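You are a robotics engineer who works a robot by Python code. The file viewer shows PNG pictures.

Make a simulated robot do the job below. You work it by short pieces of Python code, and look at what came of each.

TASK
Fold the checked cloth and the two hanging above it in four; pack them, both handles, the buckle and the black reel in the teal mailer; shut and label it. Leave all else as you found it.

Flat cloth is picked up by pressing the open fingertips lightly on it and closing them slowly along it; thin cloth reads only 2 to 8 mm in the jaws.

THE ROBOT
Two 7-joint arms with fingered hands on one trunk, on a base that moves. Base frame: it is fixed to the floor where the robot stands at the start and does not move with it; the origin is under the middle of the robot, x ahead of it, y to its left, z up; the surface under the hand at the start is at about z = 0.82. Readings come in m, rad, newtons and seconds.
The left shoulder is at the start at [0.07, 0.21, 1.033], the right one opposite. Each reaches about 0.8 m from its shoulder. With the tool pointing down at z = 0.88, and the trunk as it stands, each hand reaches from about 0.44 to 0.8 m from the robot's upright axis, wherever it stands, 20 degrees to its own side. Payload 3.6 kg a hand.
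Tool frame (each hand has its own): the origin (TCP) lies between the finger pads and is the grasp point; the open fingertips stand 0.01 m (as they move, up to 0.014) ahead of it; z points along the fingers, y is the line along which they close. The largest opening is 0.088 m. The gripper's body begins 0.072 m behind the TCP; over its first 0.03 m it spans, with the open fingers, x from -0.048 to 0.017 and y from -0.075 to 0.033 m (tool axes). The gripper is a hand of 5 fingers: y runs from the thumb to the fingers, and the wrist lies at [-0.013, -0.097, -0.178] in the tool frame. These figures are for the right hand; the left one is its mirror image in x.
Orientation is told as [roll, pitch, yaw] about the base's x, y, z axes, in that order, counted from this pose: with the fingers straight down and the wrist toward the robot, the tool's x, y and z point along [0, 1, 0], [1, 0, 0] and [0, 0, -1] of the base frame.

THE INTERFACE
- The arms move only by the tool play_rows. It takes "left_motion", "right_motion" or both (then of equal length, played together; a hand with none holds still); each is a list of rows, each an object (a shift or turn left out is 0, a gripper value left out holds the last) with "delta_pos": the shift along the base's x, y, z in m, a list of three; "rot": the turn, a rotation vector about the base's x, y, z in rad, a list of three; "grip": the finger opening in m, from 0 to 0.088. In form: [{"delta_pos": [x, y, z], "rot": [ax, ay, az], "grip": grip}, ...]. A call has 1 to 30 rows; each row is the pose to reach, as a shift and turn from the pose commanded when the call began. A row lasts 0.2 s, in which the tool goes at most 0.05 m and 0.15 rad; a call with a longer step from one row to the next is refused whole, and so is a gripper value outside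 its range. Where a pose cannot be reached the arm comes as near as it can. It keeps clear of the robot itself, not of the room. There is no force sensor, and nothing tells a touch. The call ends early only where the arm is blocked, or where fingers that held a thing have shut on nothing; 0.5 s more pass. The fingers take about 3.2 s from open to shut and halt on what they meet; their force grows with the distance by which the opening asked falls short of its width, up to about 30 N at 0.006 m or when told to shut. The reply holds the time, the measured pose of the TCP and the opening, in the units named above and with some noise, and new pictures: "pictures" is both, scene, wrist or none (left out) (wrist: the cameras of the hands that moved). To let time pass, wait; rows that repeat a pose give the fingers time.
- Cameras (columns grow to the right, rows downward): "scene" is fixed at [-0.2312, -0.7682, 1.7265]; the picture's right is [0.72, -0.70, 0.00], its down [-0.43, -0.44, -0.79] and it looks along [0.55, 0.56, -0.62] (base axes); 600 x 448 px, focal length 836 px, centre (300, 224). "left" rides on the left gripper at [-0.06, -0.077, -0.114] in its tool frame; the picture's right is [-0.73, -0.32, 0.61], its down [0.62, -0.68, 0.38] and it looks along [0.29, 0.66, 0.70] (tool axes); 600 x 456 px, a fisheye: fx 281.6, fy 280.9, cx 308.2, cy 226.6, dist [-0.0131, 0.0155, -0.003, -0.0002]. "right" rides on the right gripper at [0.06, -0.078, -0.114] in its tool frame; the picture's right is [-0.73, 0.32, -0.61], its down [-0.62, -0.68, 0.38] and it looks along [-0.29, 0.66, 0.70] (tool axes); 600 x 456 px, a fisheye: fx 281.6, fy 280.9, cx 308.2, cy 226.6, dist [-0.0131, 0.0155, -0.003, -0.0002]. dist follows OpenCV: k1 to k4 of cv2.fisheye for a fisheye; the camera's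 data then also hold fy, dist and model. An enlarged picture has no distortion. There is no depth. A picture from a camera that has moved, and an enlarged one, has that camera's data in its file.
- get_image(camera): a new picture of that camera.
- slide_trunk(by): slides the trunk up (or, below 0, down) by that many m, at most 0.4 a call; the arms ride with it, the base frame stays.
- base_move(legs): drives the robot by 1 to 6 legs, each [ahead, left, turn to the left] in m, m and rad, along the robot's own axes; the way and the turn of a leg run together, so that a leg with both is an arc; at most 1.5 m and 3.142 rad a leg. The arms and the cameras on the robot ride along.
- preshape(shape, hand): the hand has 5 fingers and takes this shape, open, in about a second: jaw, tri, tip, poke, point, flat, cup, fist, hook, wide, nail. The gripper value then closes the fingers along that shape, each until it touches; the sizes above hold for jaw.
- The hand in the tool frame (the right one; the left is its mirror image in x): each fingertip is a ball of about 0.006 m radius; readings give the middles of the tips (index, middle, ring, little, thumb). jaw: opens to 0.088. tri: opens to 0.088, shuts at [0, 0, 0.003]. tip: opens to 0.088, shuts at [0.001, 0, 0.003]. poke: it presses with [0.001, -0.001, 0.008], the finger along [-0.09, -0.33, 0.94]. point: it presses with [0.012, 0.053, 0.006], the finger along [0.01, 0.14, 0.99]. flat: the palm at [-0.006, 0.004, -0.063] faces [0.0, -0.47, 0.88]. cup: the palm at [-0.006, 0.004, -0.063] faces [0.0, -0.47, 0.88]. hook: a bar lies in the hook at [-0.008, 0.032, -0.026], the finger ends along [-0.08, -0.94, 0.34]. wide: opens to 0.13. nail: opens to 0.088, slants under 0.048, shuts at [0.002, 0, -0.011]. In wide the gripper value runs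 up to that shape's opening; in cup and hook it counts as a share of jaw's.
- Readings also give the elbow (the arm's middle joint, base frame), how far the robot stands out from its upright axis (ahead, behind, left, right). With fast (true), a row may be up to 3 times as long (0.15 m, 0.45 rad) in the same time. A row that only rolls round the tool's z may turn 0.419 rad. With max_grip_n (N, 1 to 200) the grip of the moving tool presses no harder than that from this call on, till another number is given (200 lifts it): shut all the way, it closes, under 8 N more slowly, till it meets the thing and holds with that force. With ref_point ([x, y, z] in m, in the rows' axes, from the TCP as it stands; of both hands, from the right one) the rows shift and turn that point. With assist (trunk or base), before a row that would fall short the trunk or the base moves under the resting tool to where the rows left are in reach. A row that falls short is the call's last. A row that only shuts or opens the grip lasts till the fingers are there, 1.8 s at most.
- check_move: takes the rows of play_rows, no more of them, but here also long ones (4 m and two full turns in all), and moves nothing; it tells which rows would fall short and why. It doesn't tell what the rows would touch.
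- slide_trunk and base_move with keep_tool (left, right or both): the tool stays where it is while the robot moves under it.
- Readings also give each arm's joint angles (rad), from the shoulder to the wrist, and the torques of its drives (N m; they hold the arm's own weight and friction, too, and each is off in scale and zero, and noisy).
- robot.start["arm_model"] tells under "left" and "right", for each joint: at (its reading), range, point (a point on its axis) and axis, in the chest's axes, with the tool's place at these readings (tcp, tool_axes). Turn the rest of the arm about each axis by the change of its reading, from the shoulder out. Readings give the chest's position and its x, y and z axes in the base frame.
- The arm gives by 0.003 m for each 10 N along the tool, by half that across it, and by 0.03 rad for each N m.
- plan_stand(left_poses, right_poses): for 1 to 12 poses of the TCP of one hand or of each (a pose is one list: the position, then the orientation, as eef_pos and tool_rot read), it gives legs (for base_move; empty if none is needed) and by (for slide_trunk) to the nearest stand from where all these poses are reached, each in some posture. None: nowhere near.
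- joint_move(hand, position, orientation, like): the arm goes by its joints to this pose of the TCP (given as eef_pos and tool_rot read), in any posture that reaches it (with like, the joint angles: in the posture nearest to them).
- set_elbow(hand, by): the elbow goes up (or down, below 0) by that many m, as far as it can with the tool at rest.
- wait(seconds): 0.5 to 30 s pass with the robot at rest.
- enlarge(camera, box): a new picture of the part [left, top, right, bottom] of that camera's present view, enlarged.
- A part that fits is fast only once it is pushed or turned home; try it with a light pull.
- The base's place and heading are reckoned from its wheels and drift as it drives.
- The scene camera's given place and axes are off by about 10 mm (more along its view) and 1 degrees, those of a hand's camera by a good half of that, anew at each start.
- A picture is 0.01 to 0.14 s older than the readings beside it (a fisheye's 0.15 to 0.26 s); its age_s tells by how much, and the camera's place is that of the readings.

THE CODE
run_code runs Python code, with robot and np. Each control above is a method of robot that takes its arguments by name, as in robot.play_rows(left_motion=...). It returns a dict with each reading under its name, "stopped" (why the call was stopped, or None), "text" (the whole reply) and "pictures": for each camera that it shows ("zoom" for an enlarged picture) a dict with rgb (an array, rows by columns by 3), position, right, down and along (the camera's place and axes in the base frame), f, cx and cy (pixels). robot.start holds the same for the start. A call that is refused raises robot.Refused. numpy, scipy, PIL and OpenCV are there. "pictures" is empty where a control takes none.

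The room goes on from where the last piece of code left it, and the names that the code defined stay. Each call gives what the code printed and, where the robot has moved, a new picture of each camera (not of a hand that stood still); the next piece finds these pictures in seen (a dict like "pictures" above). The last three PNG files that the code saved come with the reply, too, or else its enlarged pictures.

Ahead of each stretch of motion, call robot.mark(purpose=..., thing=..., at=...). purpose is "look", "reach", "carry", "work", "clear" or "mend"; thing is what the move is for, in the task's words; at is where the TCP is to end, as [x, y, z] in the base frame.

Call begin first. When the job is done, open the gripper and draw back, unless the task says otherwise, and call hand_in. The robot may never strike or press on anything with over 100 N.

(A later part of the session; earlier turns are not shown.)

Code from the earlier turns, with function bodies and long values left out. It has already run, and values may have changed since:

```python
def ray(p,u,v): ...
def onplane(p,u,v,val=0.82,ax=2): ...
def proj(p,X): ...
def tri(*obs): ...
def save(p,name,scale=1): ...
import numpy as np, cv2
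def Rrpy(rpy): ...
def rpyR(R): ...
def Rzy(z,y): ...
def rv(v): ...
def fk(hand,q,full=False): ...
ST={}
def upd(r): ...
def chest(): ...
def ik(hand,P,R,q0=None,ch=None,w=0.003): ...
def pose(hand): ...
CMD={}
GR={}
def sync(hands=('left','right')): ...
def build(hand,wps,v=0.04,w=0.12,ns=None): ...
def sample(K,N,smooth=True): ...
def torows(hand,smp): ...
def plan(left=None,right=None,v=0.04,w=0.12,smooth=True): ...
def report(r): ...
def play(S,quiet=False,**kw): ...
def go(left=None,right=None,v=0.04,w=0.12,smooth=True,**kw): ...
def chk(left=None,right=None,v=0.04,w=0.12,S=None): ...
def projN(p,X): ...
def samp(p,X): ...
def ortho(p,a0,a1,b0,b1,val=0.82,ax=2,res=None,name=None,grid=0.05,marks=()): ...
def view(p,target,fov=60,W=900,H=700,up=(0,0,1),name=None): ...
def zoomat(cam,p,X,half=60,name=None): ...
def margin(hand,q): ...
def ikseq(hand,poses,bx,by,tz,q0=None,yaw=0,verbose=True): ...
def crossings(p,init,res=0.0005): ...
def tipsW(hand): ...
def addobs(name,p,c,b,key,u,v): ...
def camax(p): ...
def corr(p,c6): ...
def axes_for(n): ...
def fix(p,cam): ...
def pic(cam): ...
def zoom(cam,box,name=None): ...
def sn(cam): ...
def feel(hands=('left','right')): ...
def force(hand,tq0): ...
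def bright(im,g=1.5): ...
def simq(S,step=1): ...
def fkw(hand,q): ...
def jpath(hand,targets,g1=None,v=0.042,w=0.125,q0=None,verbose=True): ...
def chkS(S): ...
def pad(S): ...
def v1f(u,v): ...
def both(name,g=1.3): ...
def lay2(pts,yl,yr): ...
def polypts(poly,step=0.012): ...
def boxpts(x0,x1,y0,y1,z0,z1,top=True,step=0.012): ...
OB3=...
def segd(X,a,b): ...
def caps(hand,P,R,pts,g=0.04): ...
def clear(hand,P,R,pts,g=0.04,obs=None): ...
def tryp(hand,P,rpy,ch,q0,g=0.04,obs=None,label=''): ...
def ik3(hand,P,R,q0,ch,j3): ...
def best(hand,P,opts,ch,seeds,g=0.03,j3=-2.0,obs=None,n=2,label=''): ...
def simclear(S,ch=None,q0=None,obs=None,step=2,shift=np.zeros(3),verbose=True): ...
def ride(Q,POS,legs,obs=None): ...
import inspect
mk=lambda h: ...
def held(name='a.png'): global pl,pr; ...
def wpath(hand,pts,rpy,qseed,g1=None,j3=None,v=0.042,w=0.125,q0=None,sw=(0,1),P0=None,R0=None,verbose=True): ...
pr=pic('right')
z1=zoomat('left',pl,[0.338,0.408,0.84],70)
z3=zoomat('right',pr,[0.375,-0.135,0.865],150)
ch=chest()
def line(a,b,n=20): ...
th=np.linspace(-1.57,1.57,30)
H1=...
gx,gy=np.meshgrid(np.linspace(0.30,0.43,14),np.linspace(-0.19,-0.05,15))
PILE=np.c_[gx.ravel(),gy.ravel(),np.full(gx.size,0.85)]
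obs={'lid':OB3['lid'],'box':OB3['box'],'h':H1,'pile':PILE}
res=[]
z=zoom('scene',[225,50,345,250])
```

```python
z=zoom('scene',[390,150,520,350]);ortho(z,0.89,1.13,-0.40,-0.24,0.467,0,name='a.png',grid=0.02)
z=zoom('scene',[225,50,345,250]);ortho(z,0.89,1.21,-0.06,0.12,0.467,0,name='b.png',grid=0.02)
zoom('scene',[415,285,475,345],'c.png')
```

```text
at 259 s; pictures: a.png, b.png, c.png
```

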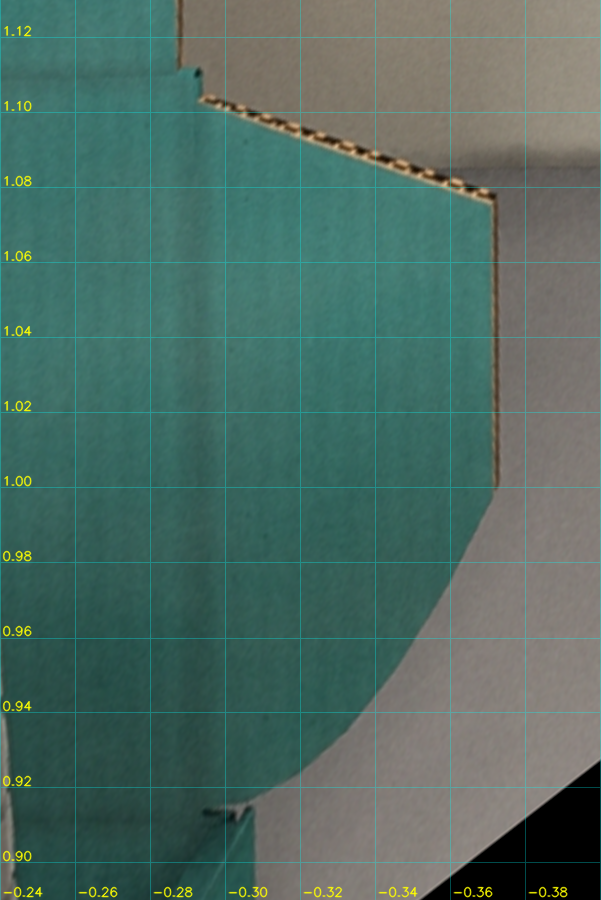

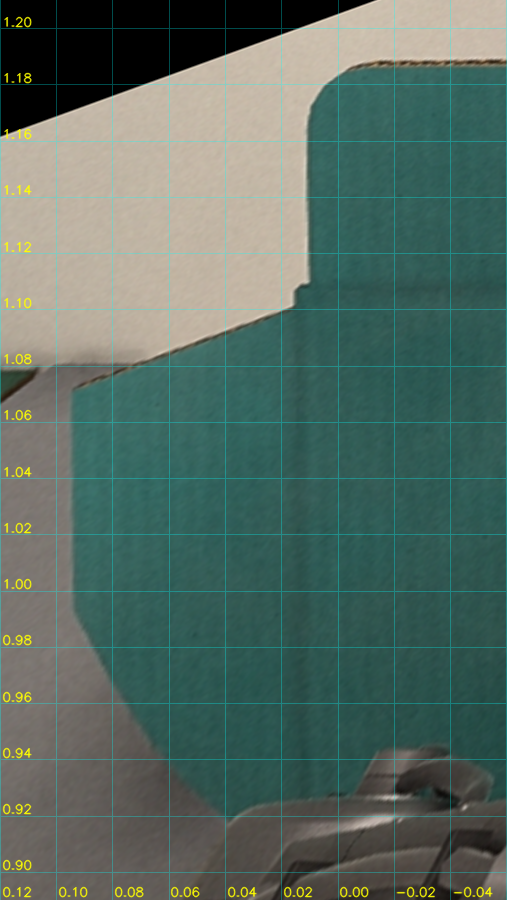

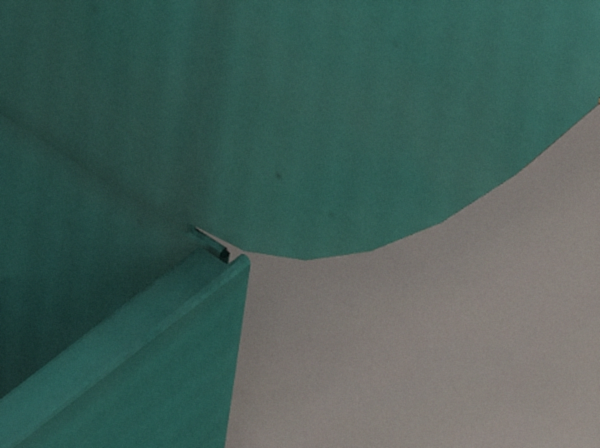

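```python
def HS(hand,al,be=0.0,ro=0.0):
    m=1 if hand=='right' else -1
    z=np.array([np.cos(al)*np.cos(be),m*np.sin(al)*np.cos(be),-np.sin(be)]);up=np.array([0,0,1.0]);x=up-z*(up@z);x/=np.linalg.norm(x);x*=m
    R=np.c_[x,np.cross(z,x),z]
    return rv(-m*ro*z)@R   # ro>0: toward palm down
ch=chest();sync()
YC=-0.140
for hand,m in (('right',-1),('left',1)):
  q0=np.array(ST[hand+'_joint angles'])
  for al,be,ro in ((0.45,0.0,0),(0.45,0.3,0),(0.7,0.3,0),(0.7,0.3,0.4)):
    R=HS(hand,al,be,ro);out=[]
    for P in ([0.49,YC+m*0.22,0.975],[0.42,YC+m*0.14,0.975]):
        best_=None
        for seed in ([1.2,0.6,-1.6,1.4,0.5,-0.5,0.0],[1.0,0.5,-1.0,1.4,-1.0,0.5,1.5],[1.2,0.6,-1.6,1.4,1.5,-0.6,-1.0]):
            q,e=ik3(hand,np.array(P),R,np.array(seed),ch,-1.9)
            if e<0.003: out.append(q.round(2));break
        else: out.append(None)
    print(hand,al,be,ro,rpyR(R).round(2),out)
print(HS('right',0.45,0.3,0.4).round(2))
```

```text
right 0.45 0.0 0 [ 1.57  0.   -1.12] [array([ 1.11,  0.83, -1.9 ,  1.47,  2.45,  1.13,  0.76]), array([ 0.95,  0.81, -1.77,  1.77,  2.41,  1.37,  0.52])]
right 0.45 0.3 0 [ 1.27  0.   -1.12] [array([ 1.23,  0.9 , -1.9 ,  1.62,  2.78,  1.  ,  0.35]), array([ 1.16,  0.85, -1.9 ,  1.91,  2.78,  1.35,  0.26])]
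right 0.7 0.3 0 [ 1.27  0.   -0.87] [array([ 1.23,  0.98, -1.9 ,  1.56,  2.52,  0.68,  0.5 ]), array([ 1.16,  0.97, -1.9 ,  1.9 ,  2.61,  1.  ,  0.29])]
right 0.7 0.3 0.4 [ 1.25 -0.38 -0.75] [array([ 1.15,  0.94, -1.9 ,  1.43,  2.07,  0.8 ,  0.56]), array([ 1.09,  0.96, -1.9 ,  1.79,  2.23,  1.04,  0.22])]
left 0.45 0.0 0 [-1.57  0.    1.12] [array([ 1.11,  0.56, -1.89,  1.5 ,  2.6 ,  1.37,  0.58]), array([ 0.63,  0.46, -1.35,  1.66,  2.26,  1.37,  0.16])]
left 0.45 0.3 0 [-1.27  0.    1.12] [array([ 0.74,  0.61, -1.21,  1.65, -0.45, -1.17,  2.96]), None]
left 0.7 0.3 0 [-1.27  0.    0.87] [array([ 1.23,  0.74, -1.9 ,  1.66,  2.75,  0.99,  0.28]), array([ 0.74,  0.64, -1.37,  1.87, -0.5 , -1.17,  2.96])]
left 0.7 0.3 0.4 [-1.25 -0.38  0.75] [array([ 1.16,  0.73, -1.9 ,  1.56,  2.37,  1.01,  0.2 ]), array([ 1.08,  0.64, -1.89,  1.78,  2.43,  1.28, -0.01])]
[[ 0.08  0.5   0.86]
 [ 0.47 -0.78  0.42]
 [ 0.88  0.37 -0.3 ]]
at 259 s; pictures: none, as the robot has not moved
```

```python
TILT=Rrpy([-0.12,0.1,0]);RG=rv(np.array([0,0,0.15]))@TILT;RPL=rv(np.array([0,0,-0.9]))@TILT
r=robot.preshape(shape='tri',hand='left');upd(r);sync();GR['left']=0.085;GR['right']=0;print(ST['left_width'])
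S=plan(left=[([0.340,0.405,0.885],RG,0.06,3),([0.341,0.409,0.847],RG,0.055,4)],right=[([0.401,-0.137,0.858],[0,0,-0.03],0,3),([0.401,-0.137,0.858],[0,0,-0.03],0.032,4)])
S['left']=[(P,R,0.055) for P,R,g in S['left']]
S['right']=S['right'][:3]+[(P,R,0.032) for P,R,g in S['right'][3:]]
simclear(S)
play(S);feel();pl=pic('left');pr=pic('right')
z1=zoomat('left',pl,[0.341,0.409,0.845],80);z2=zoomat('right',pr,[0.375,-0.135,0.865],150)
save(bright(np.hstack([z1['rgb'],z2['rgb']]),1.3),'a.png')
```

```text
0.0853
left maxerr 0.000 minmargin 0.35 q [ 1.44  1.25 -2.2   1.36  1.59 -0.27  0.39] el [0.04 0.42 1.23] {'case': (0.047, 'palm', 6)}
right maxerr 0.000 minmargin 0.40 q [ 1.32  0.4  -1.95  1.55  0.58 -1.02  1.65] el [ 0.19 -0.38  1.18] {'lid': (0.027, 'palm', 0), 'box': (0.023, 'fing2', 3)}
t=262.4 stopped=None
 left p=[0.3404 0.4097 0.8468] rpy=[-0.115  0.098  0.155] w=0.0538 err=[-0.0006  0.0007 -0.0002] q=[ 1.4   1.26 -2.14  1.37  1.54 -0.29  0.42]
 right p=[ 0.4008 -0.1369  0.8584] rpy=[ 0.002 -0.002 -0.03 ] w=0.0308 err=[-0.0002  0.0001  0.0004] q=[ 1.32  0.4  -1.95  1.56  0.57 -1.03  1.65]
left cmd [0.341 0.409 0.847] err [-0.0006  0.0007 -0.0002] w 0.0538 tq [9.97, 3.59, 3.56, 1.6, -0.12, 0.36, 0.52]
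    tips [[-0.0064, 0.0339, 0.0026], [0.0063, 0.034, 0.0044], [0.0008, -0.0339, 0.0021]] lowest [0.8356 0.8324 0.8852 0.8892 0.8419]
right cmd [ 0.401 -0.137  0.858] err [-0.0002  0.0001  0.0004] w 0.0308 tq [14.5, -0.09, 5.58, 1.0, -0.37, -0.04, 0.07]
    tips [[0.003, 0.0211, -0.0092], [-0.0073, -0.0031, -0.0402], [0.0012, -0.0229, -0.0112]] lowest [0.8616 0.8926 0.9012 0.9063 0.8636]
at 262 s; pictures: scene, right, left, a.png
```

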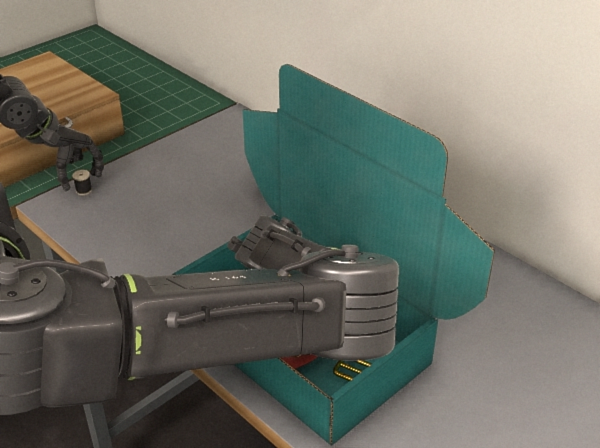

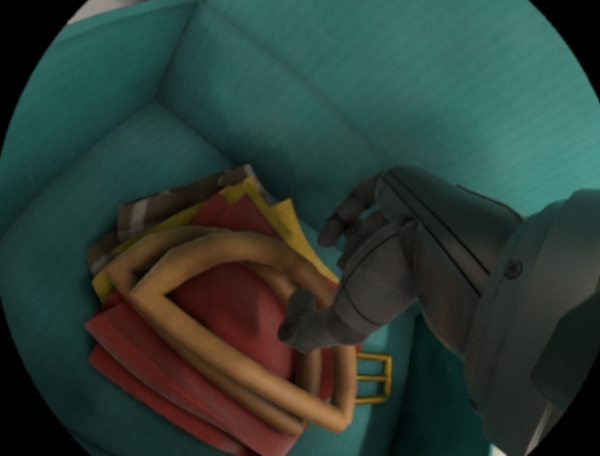

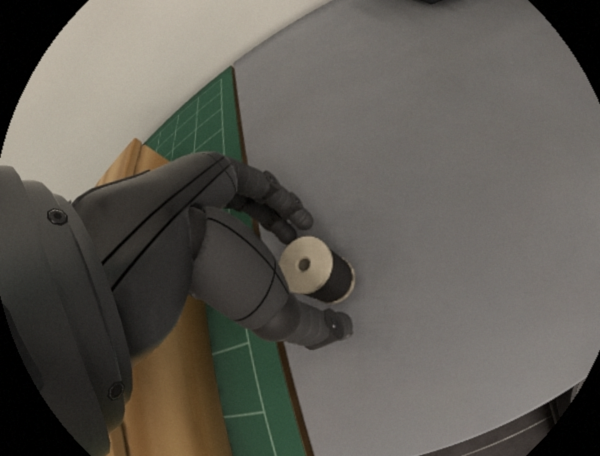

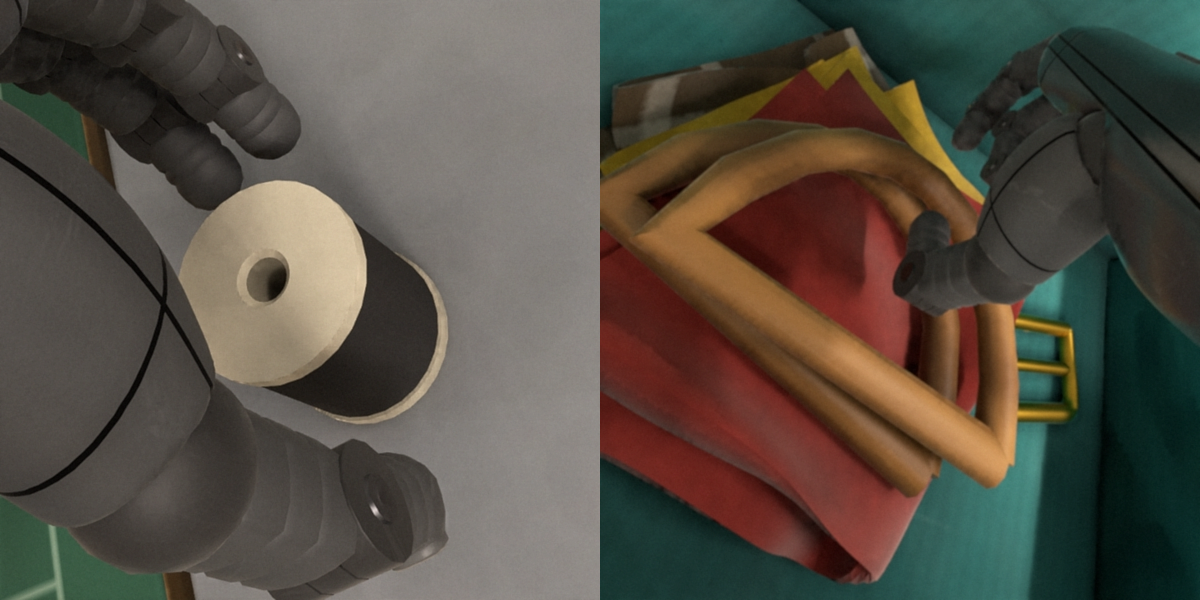

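```python
print(onplane(z1,265,279,0.855,2).round(4),tipsW('left')[[0,1,4]].round(4))
P0,R0=CMD['left']
S=plan(left=[(P0,R0,0.0,7)],right=[([0.401,-0.138,0.885],[0,0,-0.03],0.032,2),([0.398,-0.17,0.95],[0,-0.05,0.05],0.032,3),([0.395,-0.24,0.975],[0,-0.15,0.2],0.032,2)])
S['left']=[(P,R,0.0) for P,R,g in S['left']]
simclear(S)
robot.mark(purpose='reach',thing='black reel',at=list(P0))
play(S,max_grip_n=8);feel();pl=pic('left')
z1=zoomat('left',pl,[0.341,0.409,0.845],80,'a.png')
```

```text
[0.3397 0.4095 0.855 ] [[0.3746 0.4083 0.8416]
 [0.3725 0.4205 0.8384]
 [0.3068 0.405  0.8479]]
left maxerr 0.000 minmargin 0.43 q [ 1.4   1.26 -2.14  1.36  1.57 -0.29  0.39] el [0.04 0.42 1.22] {'case': (0.047, 'palm', 0)}
right maxerr 0.000 minmargin 0.35 q [ 1.56  0.88 -1.97  1.95  0.56 -0.83  1.37] el [ 0.13 -0.5   1.25] {'lid': (0.021, 'fing2', 1), 'box': (0.023, 'fing2', 0)}
t=264.4 stopped=None
 left p=[0.3404 0.409  0.8471] rpy=[-0.115  0.098  0.155] w=0.0255 err=[-0.0006 -0.      0.0001] q=[ 1.4   1.26 -2.14  1.37  1.54 -0.28  0.42]
 right p=[ 0.395  -0.2402  0.9756] rpy=[-0.002 -0.152  0.199] w=0.0310 err=[-0.     -0.0002  0.0006] q=[ 1.55  0.88 -1.95  1.96  0.56 -0.85  1.36]
left cmd [0.341 0.409 0.847] err [-0.0006 -0.      0.0001] w 0.0255 tq [9.86, 3.74, 3.53, 1.19, -0.06, 0.29, 0.45]
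    tips [[-0.0068, 0.0168, 0.0031], [0.0066, 0.0168, 0.0032], [-0.001, -0.0196, 0.0021]] lowest [0.8372 0.8355 0.8881 0.8916 0.8411]
right cmd [ 0.395 -0.24   0.975] err [-0.     -0.0002  0.0006] w 0.031 tq [12.67, -0.66, 6.17, 0.49, -0.32, 0.0, 0.07]
    tips [[0.0019, 0.0222, -0.0098], [-0.0073, -0.0031, -0.0402], [0.0012, -0.0229, -0.0112]] lowest [0.9826 1.0089 1.0152 1.0199 0.9772]
at 264 s; pictures: scene, right, left, a.png
```

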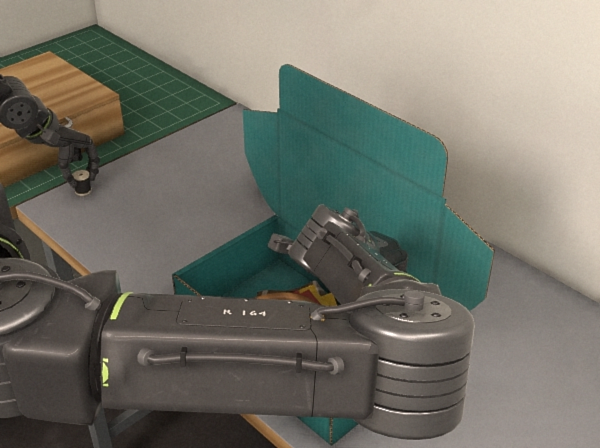

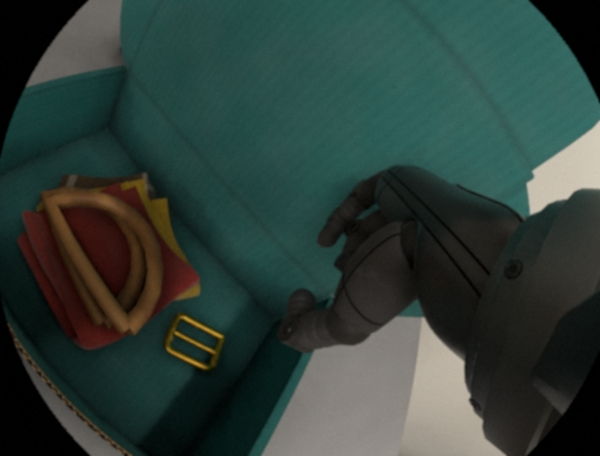

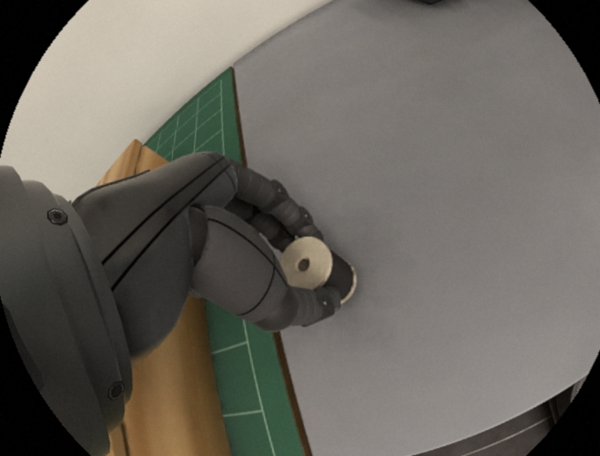

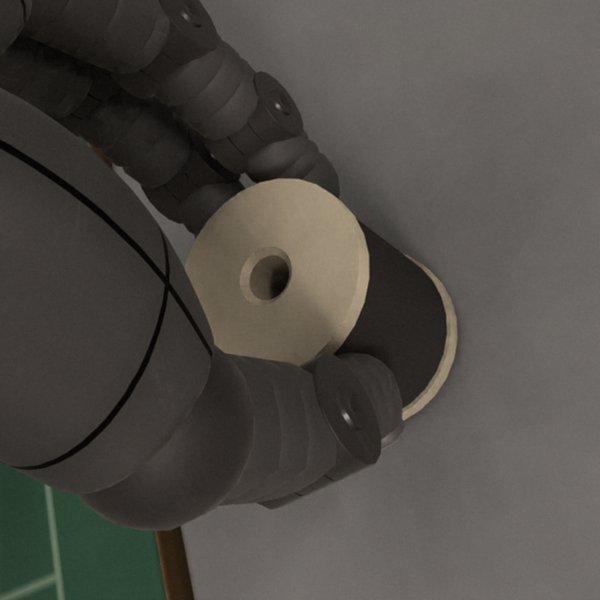

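```python
pr=pic('right');ortho(pr,0.25,0.49,-0.32,0.04,0.823,2,name='a.png',grid=0.02)
RY=lambda y:rv(np.array([0,0,y]))@TILT
RW=HS('right',0.85,0.25,0.85);print(rpyR(RW).round(2),(RW@[0.06,-0.078,-0.114]).round(3),(RW@[-0.013,-0.097,-0.178]).round(3))
S=plan(left=[([0.341,0.405,0.88],RG,0,2),([0.34,0.33,0.945],RY(0.1),0,3),([0.335,0.05,0.965],RY(-0.4),0,8),([0.328,-0.19,0.955],RY(-0.82),0,7),([0.325,-0.238,0.915],RPL,0,3),([0.325,-0.24,0.865],RPL,0,3)],
       right=[([0.40,-0.36,0.99],[0.2,-0.35,0.35],0.032,5),([0.43,-0.43,0.99],RW,0.032,9),([0.43,-0.43,0.99],RW,0.032,12)])
Q=simclear(S,obs={**OB3,**obs});chkS(S)
q=np.array(ST['right_joint angles']);q2=np.array(ST['left_joint angles'])
for (P,R,g),(P2,R2,g2) in list(zip(S['right'],S['left'])):
    q,e,a=ik('right',P,R,q);q2,e,a=ik('left',P2,R2,q2);print(P.round(3),q.round(2),'|',P2.round(3),q2.round(2))
```

```text
[ 1.2  -0.82 -0.45] [-0.149 -0.023  0.01 ] [-0.168 -0.109 -0.035]
left maxerr 0.000 minmargin 0.35 q [ 1.31 -0.05 -1.94  1.19  1.22 -0.62  0.62] el [0.21 0.09 1.17] {'case': (0.049, 'palm', 0), 'box': (0.027, 'thumb2', 25), 'h': (0.017, 'fing', 25), 'pile': (0.03, 'fing', 25)}
right maxerr 0.000 minmargin 0.23 q [ 1.06  1.06 -1.9   1.18  1.3   1.09  0.94] el [ 0.06 -0.54  1.17] {'lid': (0.02, 'fing2', 3)}
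26 rows; every row is in reach
[ 0.395 -0.27   0.979] [ 1.56  0.99 -1.96  1.95  0.55 -0.69  1.29] | [0.341 0.408 0.862] [ 1.44  1.29 -2.13  1.4   1.54 -0.33  0.41]
[ 0.396 -0.298  0.983] [ 1.57  1.09 -1.99  1.93  0.58 -0.53  1.22] | [0.341 0.405 0.88 ] [ 1.49  1.32 -2.12  1.45  1.49 -0.39  0.44]
[ 0.397 -0.323  0.987] [ 1.61  1.15 -2.05  1.88  0.64 -0.36  1.12] | [0.341 0.39  0.904] [ 1.55  1.36 -2.1   1.55  1.41 -0.47  0.5 ]
[ 0.399 -0.344  0.989] [ 1.7   1.18 -2.17  1.83  0.72 -0.18  1.04] | [0.34  0.361 0.93 ] [ 1.6   1.39 -2.07  1.67  1.29 -0.57  0.63]
[ 0.4  -0.36  0.99] [ 1.8   1.18 -2.33  1.76  0.73 -0.    1.05] | [0.34  0.33  0.945] [ 1.63  1.39 -2.05  1.77  1.2  -0.64  0.74]
[ 0.402 -0.372  0.99 ] [ 1.65  1.24 -2.18  1.72  0.77  0.09  0.99] | [0.34 0.3  0.95] [ 1.63  1.36 -2.05  1.83  1.17 -0.66  0.77]
[ 0.406 -0.384  0.99 ] [ 1.53  1.26 -2.08  1.66  0.86  0.21  0.91] | [0.339 0.267 0.954] [ 1.64  1.33 -2.04  1.89  1.13 -0.68  0.81]
[ 0.41  -0.395  0.99 ] [ 1.44  1.26 -2.04  1.6   0.95  0.35  0.87] | [0.338 0.232 0.957] [ 1.63  1.27 -2.03  1.93  1.1  -0.7   0.86]
[ 0.414 -0.404  0.99 ] [ 1.37  1.24 -2.02  1.53  1.01  0.49  0.86] | [0.338 0.196 0.96 ] [ 1.63  1.21 -2.02  1.97  1.06 -0.73  0.91]
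[ 0.419 -0.413  0.99 ] [ 1.31  1.22 -2.    1.45  1.07  0.62  0.86] | [0.337 0.159 0.962] [ 1.62  1.13 -2.01  2.    1.03 -0.75  0.96]
[ 0.423 -0.42   0.99 ] [ 1.24  1.18 -1.98  1.38  1.13  0.75  0.88] | [0.336 0.122 0.964] [ 1.61  1.05 -1.99  2.01  1.01 -0.77  1.  ]
[ 0.427 -0.425  0.99 ] [ 1.18  1.14 -1.96  1.3   1.19  0.88  0.9 ] | [0.336 0.085 0.965] [ 1.6   0.95 -1.98  2.01  1.   -0.78  1.03]
[ 0.429 -0.429  0.99 ] [ 1.12  1.1  -1.93  1.24  1.25  0.99  0.92] | [0.335 0.05  0.965] [ 1.59  0.86 -1.96  1.99  1.   -0.79  1.05]
[ 0.43 -0.43  0.99] [ 1.06  1.06 -1.9   1.18  1.3   1.09  0.94] | [0.334 0.014 0.965] [ 1.58  0.76 -1.95  1.96  1.   -0.8   1.06]
[ 0.43 -0.43  0.99] [ 1.06  1.06 -1.9   1.18  1.3   1.09  0.94] | [ 0.333 -0.024  0.964] [ 1.57  0.65 -1.93  1.92  1.01 -0.81  1.06]
[ 0.43 -0.43  0.99] [ 1.06  1.06 -1.9   1.18  1.3   1.09  0.94] | [ 0.332 -0.063  0.963] [ 1.56  0.54 -1.92  1.86  1.03 -0.81  1.05]
[ 0.43 -0.43  0.99] [ 1.06  1.06 -1.9   1.18  1.3   1.09  0.94] | [ 0.331 -0.101  0.962] [ 1.55  0.43 -1.91  1.79  1.07 -0.8   1.01]
[ 0.43 -0.43  0.99] [ 1.06  1.06 -1.9   1.18  1.3   1.09  0.94] | [ 0.33  -0.135  0.96 ] [ 1.54  0.33 -1.89  1.71  1.11 -0.79  0.96]
[ 0.43 -0.43  0.99] [ 1.06  1.06 -1.9   1.18  1.3   1.09  0.94] | [ 0.329 -0.166  0.958] [ 1.52  0.24 -1.89  1.62  1.15 -0.77  0.89]
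[ 0.43 -0.43  0.99] [ 1.06  1.06 -1.9   1.18  1.3   1.09  0.94] | [ 0.328 -0.19   0.955] [ 1.51  0.17 -1.88  1.54  1.21 -0.76  0.8 ]
[ 0.43 -0.43  0.99] [ 1.06  1.06 -1.9   1.18  1.3   1.09  0.94] | [ 0.327 -0.211  0.947] [ 1.48  0.1  -1.88  1.47  1.23 -0.75  0.76]
[ 0.43 -0.43  0.99] [ 1.06  1.06 -1.9   1.18  1.3   1.09  0.94] | [ 0.326 -0.23   0.931] [ 1.45  0.03 -1.88  1.38  1.24 -0.73  0.71]
[ 0.43 -0.43  0.99] [ 1.06  1.06 -1.9   1.18  1.3   1.09  0.94] | [ 0.325 -0.238  0.915] [ 1.41 -0.   -1.89  1.31  1.25 -0.7   0.66]
[ 0.43 -0.43  0.99] [ 1.06  1.06 -1.9   1.18  1.3   1.09  0.94] | [ 0.325 -0.239  0.9  ] [ 1.38 -0.02 -1.91  1.28  1.24 -0.68  0.65]
[ 0.43 -0.43  0.99] [ 1.06  1.06 -1.9   1.18  1.3   1.09  0.94] | [ 0.325 -0.24   0.883] [ 1.35 -0.03 -1.92  1.24  1.23 -0.65  0.63]
[ 0.43 -0.43  0.99] [ 1.06  1.06 -1.9   1.18  1.3   1.09  0.94] | [ 0.325 -0.24   0.865] [ 1.31 -0.05 -1.94  1.19  1.22 -0.62  0.62]
at 264 s; pictures: scene, a.png
```

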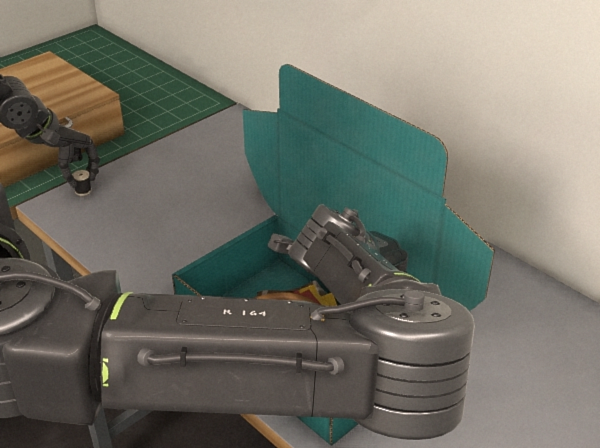

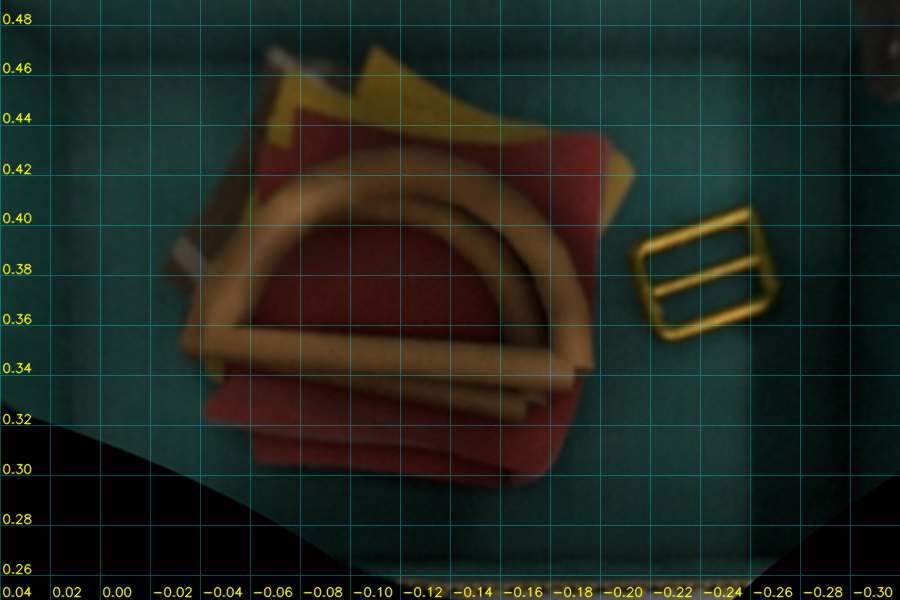

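```python
for hand,m in (('right',-1),('left',1)):
  for al,be,ro in ((0.85,0.25,0.85),(0.9,0.45,0.85),(1.0,0.55,0.7),(1.1,0.55,0.85),(1.0,0.7,0.7)):
    R=HS(hand,al,be,ro);out=[];q=np.array([1.2,1.0,-1.95,1.2,1.4,0.9,0.9])
    for P in ([0.485,YC+m*0.215,0.985],[0.41,YC+m*0.15,0.985],[0.415,YC+m*0.115,0.985]):
        q,e=ik3(hand,np.array(P),R,q,ch,-1.95);out.append((q.round(2).tolist(),round(e,3)))
    print(hand,al,be,ro,'finger',(R@np.array([-0.09*-m,-0.33,0.94])).round(2),out)
```

```text
right 0.85 0.25 0.85 finger [ 0.44  0.73 -0.53] [([1.12, 0.85, -1.95, 1.11, 1.45, 1.02, 0.83], np.float64(0.0)), ([1.08, 0.98, -1.95, 1.56, 1.6, 1.05, 0.43], np.float64(0.0)), ([1.09, 0.91, -1.95, 1.58, 1.68, 1.06, 0.33], np.float64(0.0))]
right 0.9 0.45 0.85 finger [ 0.33  0.65 -0.69] [([1.21, 0.93, -1.95, 1.21, 1.33, 0.78, 0.84], np.float64(0.0)), ([1.17, 1.06, -1.95, 1.66, 1.61, 0.79, 0.36], np.float64(0.0)), ([1.18, 0.99, -1.95, 1.69, 1.72, 0.8, 0.23], np.float64(0.0))]
right 1.0 0.55 0.7 finger [ 0.19  0.66 -0.73] [([1.27, 0.97, -1.95, 1.26, 1.21, 0.59, 1.02], np.float64(0.0)), ([1.24, 1.1, -1.95, 1.71, 1.65, 0.58, 0.41], np.float64(0.0)), ([1.24, 1.03, -1.95, 1.74, 1.82, 0.6, 0.25], np.float64(0.0))]
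right 1.1 0.55 0.85 finger [ 0.16  0.64 -0.75] [([1.25, 0.89, -1.95, 1.04, 0.89, 0.81, 1.23], np.float64(0.0)), ([1.24, 1.07, -1.95, 1.57, 1.2, 0.64, 0.74], np.float64(0.0)), ([1.24, 1.01, -1.95, 1.6, 1.34, 0.61, 0.59], np.float64(0.0))]
right 1.0 0.7 0.7 finger [ 0.13  0.56 -0.82] [([1.34, 1.0, -1.95, 1.33, 1.15, 0.4, 1.01], np.float64(0.0)), ([1.31, 1.13, -1.95, 1.77, 1.88, 0.41, 0.15], np.float64(0.0)), ([1.31, 1.05, -1.95, 1.8, 2.1, 0.45, -0.05], np.float64(0.0))]
left 0.85 0.25 0.85 finger [ 0.44 -0.73 -0.53] [([1.14, 0.72, -1.95, 1.34, 1.76, 1.0, 0.4], np.float64(0.0)), ([1.08, 0.73, -1.95, 1.66, 1.88, 1.13, 0.05], np.float64(0.0)), ([1.09, 0.63, -1.95, 1.63, 1.95, 1.14, -0.01], np.float64(0.0))]
left 0.9 0.45 0.85 finger [ 0.33 -0.65 -0.69] [([1.22, 0.8, -1.95, 1.45, 1.8, 0.75, 0.29], np.float64(0.0)), ([1.17, 0.81, -1.95, 1.77, 2.03, 0.9, -0.11], np.float64(0.0)), ([1.17, 0.71, -1.95, 1.75, 2.11, 0.93, -0.18], np.float64(0.0))]
left 1.0 0.55 0.7 finger [ 0.19 -0.66 -0.73] [([1.29, 0.83, -1.95, 1.5, 1.88, 0.56, 0.31], np.float64(0.0)), ([1.23, 0.84, -1.95, 1.83, 2.21, 0.75, -0.15], np.float64(0.0)), ([1.24, 0.74, -1.95, 1.8, 2.3, 0.79, -0.22], np.float64(0.0))]
left 1.1 0.55 0.85 finger [ 0.16 -0.64 -0.75] [([1.28, 0.8, -1.95, 1.35, 1.36, 0.59, 0.69], np.float64(0.0)), ([1.24, 0.85, -1.95, 1.72, 1.81, 0.63, 0.09], np.float64(0.0)), ([1.24, 0.76, -1.95, 1.71, 1.93, 0.65, -0.01], np.float64(0.0))]
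left 1.0 0.7 0.7 finger [ 0.13 -0.56 -0.82] [([1.35, 0.85, -1.95, 1.56, 2.16, 0.42, 0.0], np.float64(0.0)), ([1.3, 0.86, -1.95, 1.89, 2.49, 0.67, -0.43], np.float64(0.0)), ([1.31, 0.75, -1.95, 1.85, 2.57, 0.73, -0.48], np.float64(0.0))]
at 264 s; pictures: none, as the robot has not moved
```

```python
RW=HS('right',0.97,0.27,0.75);RWL=HS('left',0.97,0.27,0.75)
S=plan(left=[([0.341,0.405,0.88],RG,0,2),([0.34,0.33,0.945],RY(0.1),0,3),([0.335,0.05,0.965],RY(-0.4),0,7),([0.327,-0.19,0.955],RY(-0.82),0,6),([0.324,-0.237,0.915],RPL,0,3),([0.324,-0.239,0.865],RPL,0,3)],
       right=[([0.40,-0.36,0.99],[0.2,-0.35,0.35],0.032,7),([0.44,-0.425,0.985],RW,0.032,12),([0.44,-0.425,0.985],RW,0.032,5)])
Q=simclear(S,obs={**OB3,**obs})
if chkS(S):
    robot.mark(purpose='carry',thing='black reel',at=[0.324,-0.239,0.851])
    play(S);feel();pl=pic('left');ortho(pl,0.25,0.42,-0.32,-0.14,0.823,2,name='a.png',grid=0.02)
```

```text
left maxerr 0.000 minmargin 0.36 q [ 1.31 -0.04 -1.93  1.2   1.21 -0.63  0.62] el [0.21 0.09 1.17] {'case': (0.049, 'palm', 0), 'box': (0.026, 'thumb2', 23), 'h': (0.016, 'fing', 23), 'pile': (0.03, 'fing', 23)}
right maxerr 0.000 minmargin 0.23 q [ 1.14  1.   -2.01  1.08  1.25  1.09  1.15] el [ 0.08 -0.53  1.17] {'lid': (0.021, 'fing2', 4)}
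24 rows; every row is in reach
t=270.5 stopped=None
 left p=[ 0.3241 -0.2391  0.8651] rpy=[-0.115  0.098 -0.895] w=0.0241 err=[ 0.0001 -0.0001  0.0001] q=[ 1.27 -0.02 -1.87  1.23  1.14 -0.67  0.63]
 right p=[ 0.44   -0.4249  0.9848] rpy=[ 1.211 -0.717 -0.361] w=0.0310 err=[ 0.      0.0001 -0.0002] q=[ 1.12  1.02 -1.98  1.11  1.23  1.06  1.13]
left cmd [ 0.324 -0.239  0.865] err [ 0.0001 -0.0001  0.0001] w 0.0241 tq [17.01, 0.64, 4.37, 4.12, -0.11, 0.31, 0.43]
    tips [[-0.0068, 0.0168, 0.0031], [0.0066, 0.0164, 0.0048], [-0.001, -0.0196, 0.0021]] lowest [0.8552 0.852  0.9116 0.9143 0.8591]
right cmd [ 0.44  -0.425  0.985] err [ 0.      0.0001 -0.0002] w 0.031 tq [11.5, 4.75, 4.62, -0.34, 0.28, 0.59, 0.03]
    tips [[0.0019, 0.0222, -0.0098], [-0.0073, -0.0031, -0.0402], [0.0012, -0.0229, -0.0112]] lowest [0.9973 0.9823 0.9724 0.9668 0.9676]
at 270 s; pictures: scene, right, left, a.png
```

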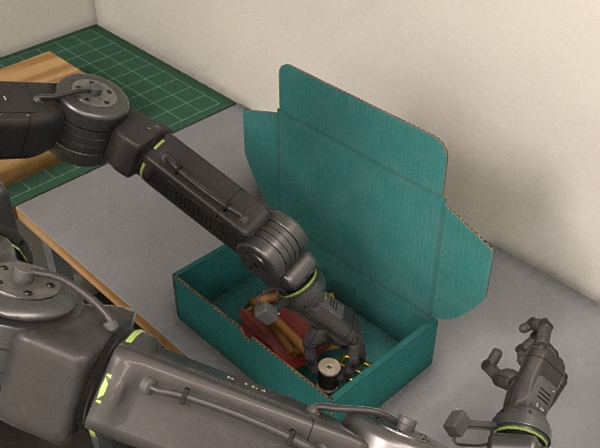

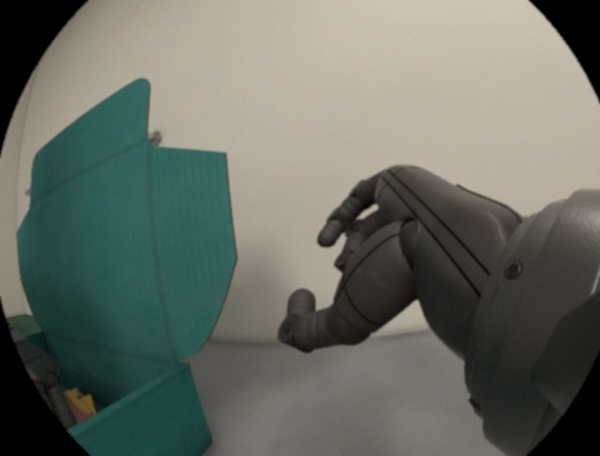

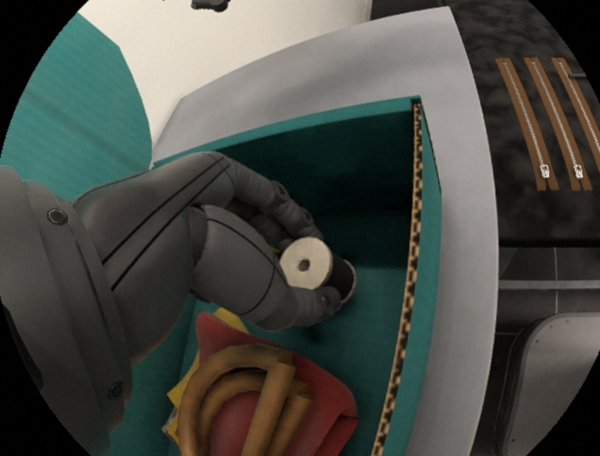

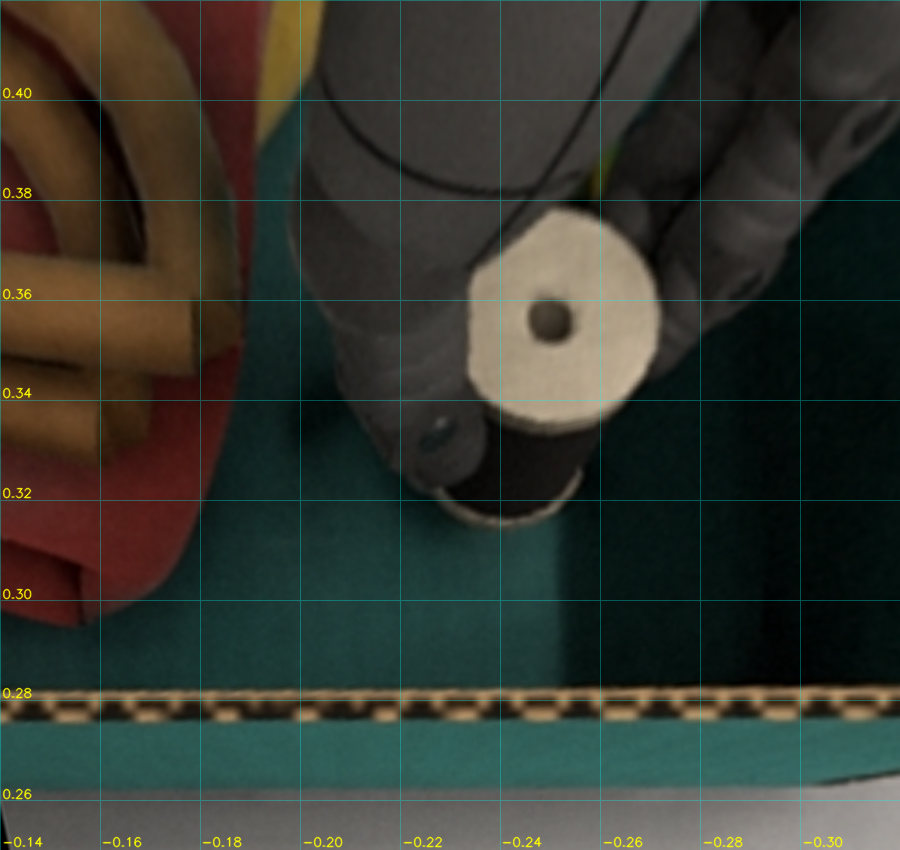

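```python
P=[0.323,-0.237,0.8505]
S=plan(left=[(P,RPL,0,2),(P,RPL,0.042,1)],smooth=False)
play(S);feel(['left'])
robot.mark(purpose='clear',thing='black reel',at=[0.325,-0.235,0.945])
S=plan(left=[([0.323,-0.237,0.885],RPL,0.042,2),([0.327,-0.22,0.95],RY(-0.85),0.042,2)])
play(S);pl=pic('left');ortho(pl,0.25,0.49,-0.32,0.04,0.823,2,name='a.png',grid=0.02)
```

```text
t=272.6 stopped=None
 left p=[ 0.3226 -0.2369  0.8508] rpy=[-0.115  0.1   -0.895] w=0.0412 err=[-0.0004  0.0001  0.0003] q=[ 1.24 -0.02 -1.88  1.2   1.13 -0.65  0.62]
 right p=[ 0.44   -0.4251  0.9849] rpy=[ 1.211 -0.717 -0.361] w=0.0310 err=[ 0.     -0.0001 -0.0001] q=[ 1.12  1.02 -1.98  1.11  1.23  1.07  1.13]
left cmd [ 0.323  -0.237   0.8505] err [-0.0004  0.0001  0.0003] w 0.0412 tq [16.41, 0.27, 4.15, 3.42, -0.13, 0.31, 0.45]
    tips [[-0.0074, 0.0262, 0.0027], [0.0071, 0.0266, 0.004], [-0.0005, -0.0282, 0.0021]] lowest [0.8404 0.8374 0.8898 0.8937 0.8456]
t=274.0 stopped=None
 left p=[ 0.3269 -0.2196  0.9504] rpy=[-0.113  0.096 -0.845] w=0.0412 err=[-0.0001  0.0004  0.0004] q=[ 1.44  0.1  -1.8   1.47  1.17 -0.82  0.75]
 right p=[ 0.44   -0.425   0.9849] rpy=[ 1.211 -0.717 -0.361] w=0.0310 err=[ 0.      0.     -0.0001] q=[ 1.12  1.01 -1.98  1.11  1.23  1.07  1.13]
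at 274 s; pictures: scene, left, a.png
```

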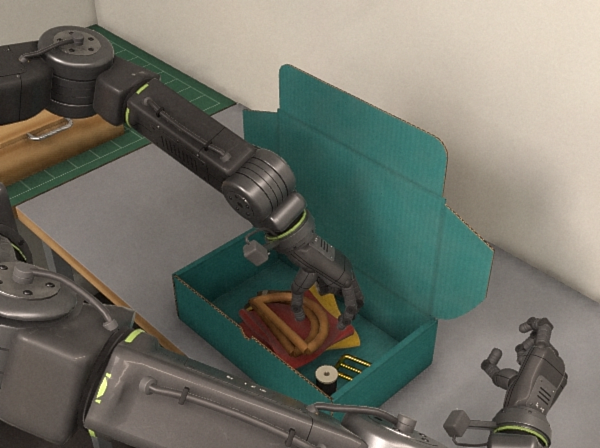

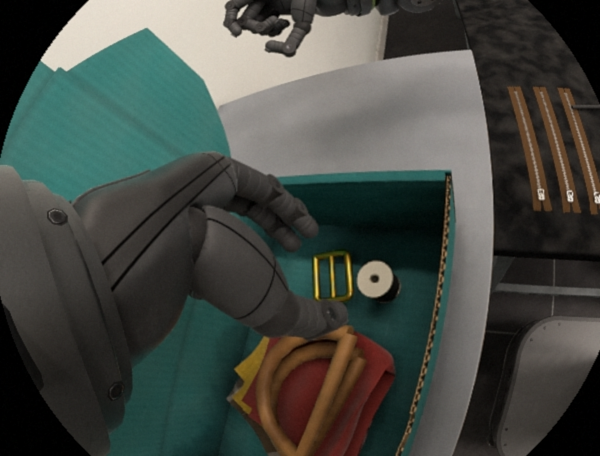

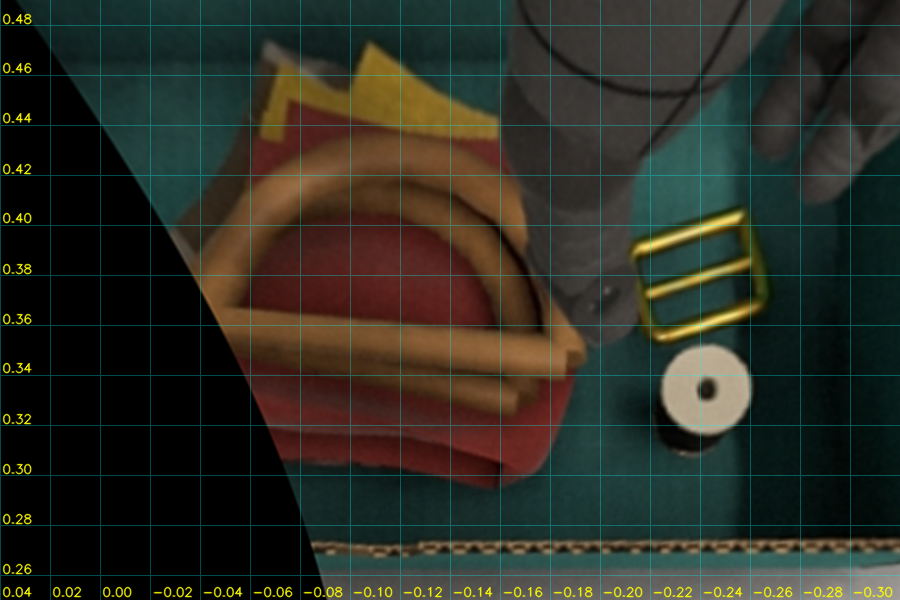

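```python
robot.mark(purpose='reach',thing='teal mailer',at=[0.484,-0.352,0.985])
r=robot.preshape(shape='poke',hand='right');upd(r);sync();print(ST['right_width'],ST['right_fingertips']);GR['right']=ST['right_width'];GR['left']=0.042
print(tipsW('right').round(3))
ps=pic('scene');pr=pic('right');pl=pic('left')
z1=zoomat('scene',ps,pose('right')[0]+[-0.02,-0.02,0],60,'a.png');z2=zoomat('left',pl,pose('right')[0]+[-0.02,-0.02,0],60,'b.png')
# lid corners from two views
ortho(pr,0.89,1.13,-0.40,-0.24,0.467,0,name='c.png',grid=0.02)
```

```text
0.0 [[0.0027, 0.0032, 0.0047], [-0.0082, -0.0029, -0.0345], [-0.0205, -0.0062, -0.0423], [-0.0341, -0.0068, -0.0472], [0.0101, 0.0005, -0.0308]]
[[ 0.444 -0.421  0.988]
 [ 0.423 -0.456  0.986]
 [ 0.422 -0.468  0.978]
 [ 0.425 -0.479  0.969]
 [ 0.419 -0.444  1.001]]
at 276 s; pictures: scene, right, a.png, b.png, c.png
```

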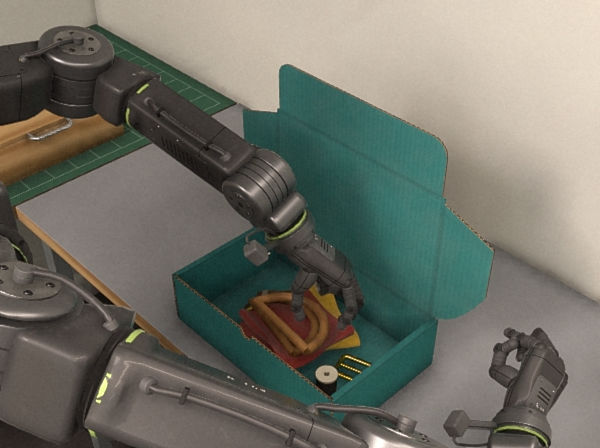

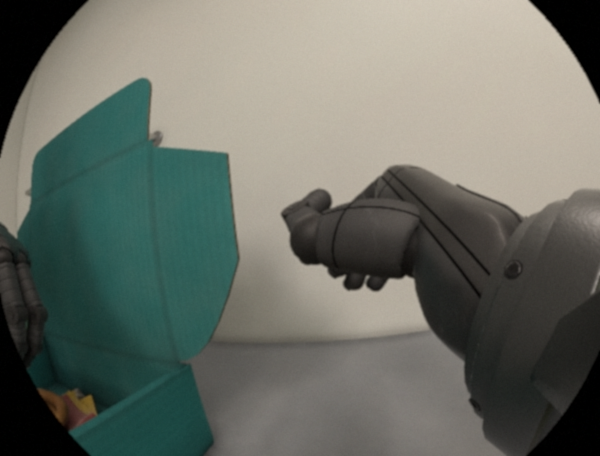

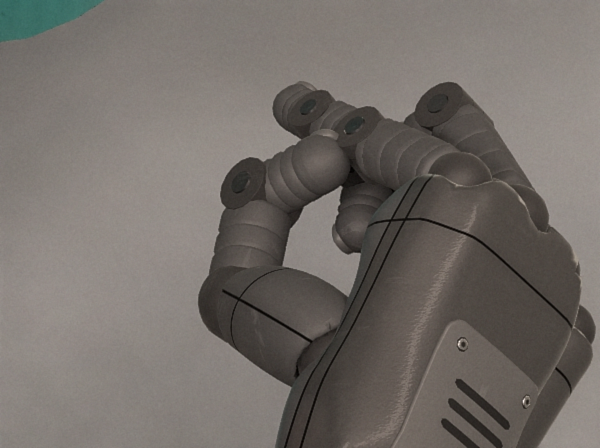

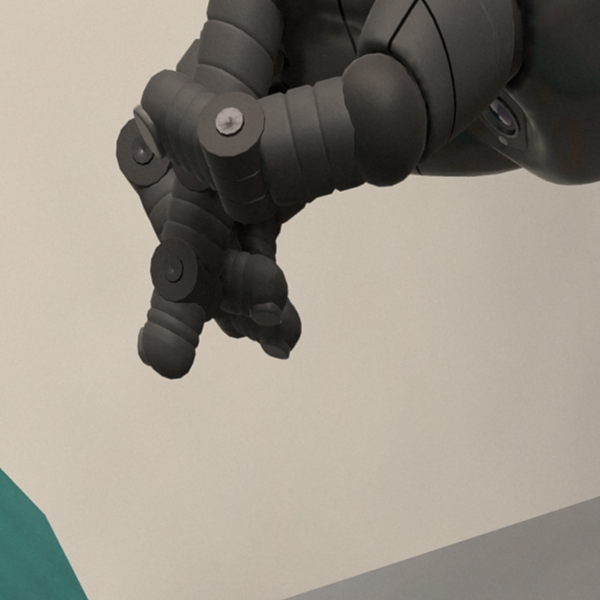

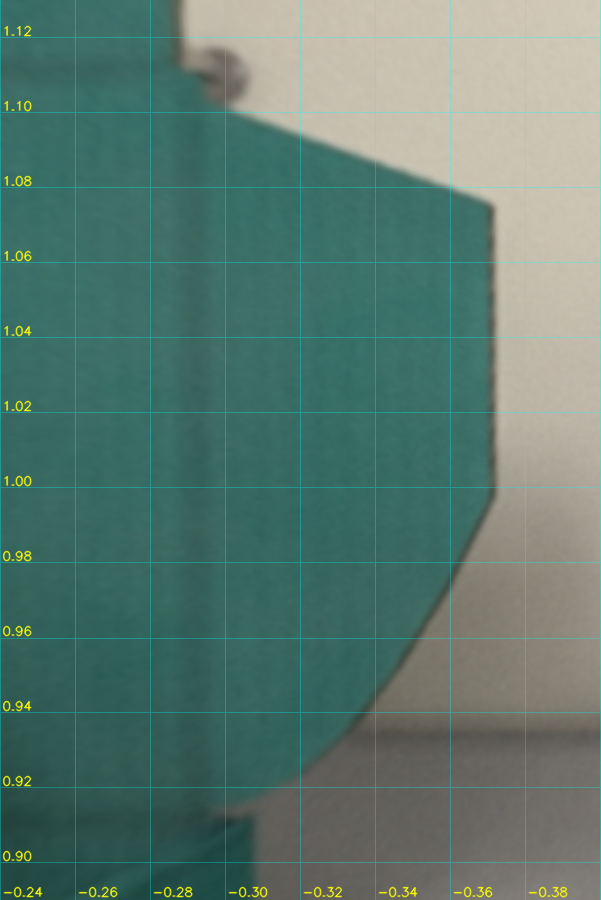

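```python
TIPR=np.array([0.0027,0.0032,0.0047])
def flapP(hand,phi,w=0.06,z=0.985,off=0.008,R=None):
    m=-1 if hand=='right' else 1;F=np.array([0.4675,-0.292 if m<0 else 0.012]);R=R if R is not None else (RW if m<0 else RWL)
    t=F+w*np.array([-np.sin(phi),m*np.cos(phi)])+off*np.array([np.cos(phi),m*np.sin(phi)])
    return np.r_[t,z]-R@(TIPR*[-m,1,1])
d2r=np.radians
wr=[([0.474,-0.40,0.983],RW,None,5),(flapP('right',0,off=0.018),RW,None,5)]+[(flapP('right',d2r(a)),RW,None,2) for a in (5,20,35)]
Rm=HS('left',0.2,0.9,1.2)
smp=wpath('left',[[0.345,-0.08,0.985],[0.37,0.06,0.99],[0.41,0.135,0.988],[0.44,0.145,0.985]],RWL,[1.2,0.8,-1.95,1.5,1.7,0.9,0.4],g1=0.042,j3=-1.95)
n=len(smp);print(n)
```

```text
[ 0.33  -0.192  0.96 ] [-0.2   0.03 -0.85] [ 1.45  0.24 -1.81  1.57  1.2  -0.69  0.75] {}
   [ 0.333 -0.165  0.969] [-0.29 -0.04 -0.82] [ 1.45  0.37 -1.82  1.66  1.22 -0.57  0.74] {}
   [ 0.337 -0.137  0.976] [-0.39 -0.11 -0.77] [ 1.44  0.5  -1.83  1.72  1.24 -0.44  0.74] {}
   [ 0.341 -0.11   0.982] [-0.48 -0.17 -0.7 ] [ 1.42  0.61 -1.84  1.77  1.27 -0.32  0.73] {}
   [ 0.344 -0.086  0.985] [-0.56 -0.22 -0.62] [ 1.4   0.71 -1.85  1.8   1.29 -0.21  0.73] {}
   [ 0.348 -0.058  0.986] [-0.66 -0.27 -0.52] [ 1.37  0.8  -1.86  1.82  1.31 -0.08  0.72] {}
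   [ 0.352 -0.029  0.988] [-0.75 -0.31 -0.42] [ 1.34  0.89 -1.87  1.83  1.34  0.04  0.72] {'lid': (0.049, 'fing2')}
   [ 0.356 -0.005  0.989] [-0.82 -0.35 -0.32] [ 1.31  0.95 -1.88  1.84  1.36  0.15  0.71] {'lid': (0.047, 'fing2')}
   [0.362 0.027 0.99 ] [-0.91 -0.39 -0.19] [ 1.26  1.02 -1.89  1.83  1.38  0.29  0.71] {'lid': (0.044, 'fing2')}
   [0.369 0.055 0.99 ] [-0.98 -0.43 -0.08] [ 1.23  1.07 -1.9   1.81  1.41  0.41  0.7 ] {'lid': (0.041, 'fing2')}
   [0.377 0.083 0.99 ] [-1.04 -0.48  0.04] [ 1.2   1.09 -1.91  1.78  1.43  0.54  0.7 ] {'lid': (0.045, 'fing2')}
   [0.392 0.115 0.989] [-1.1  -0.54  0.16] [ 1.17  1.1  -1.93  1.71  1.46  0.68  0.69] {'lid': (0.047, 'fing')}
   [0.412 0.136 0.988] [-1.16 -0.62  0.27] [ 1.15  1.05 -1.94  1.6   1.49  0.82  0.68] {}
   [0.44  0.145 0.985] [-1.21 -0.72  0.36] [ 1.13  0.96 -1.95  1.45  1.51  0.95  0.68] {}
e 0.0000
14
at 276 s; pictures: none, as the robot has not moved
```

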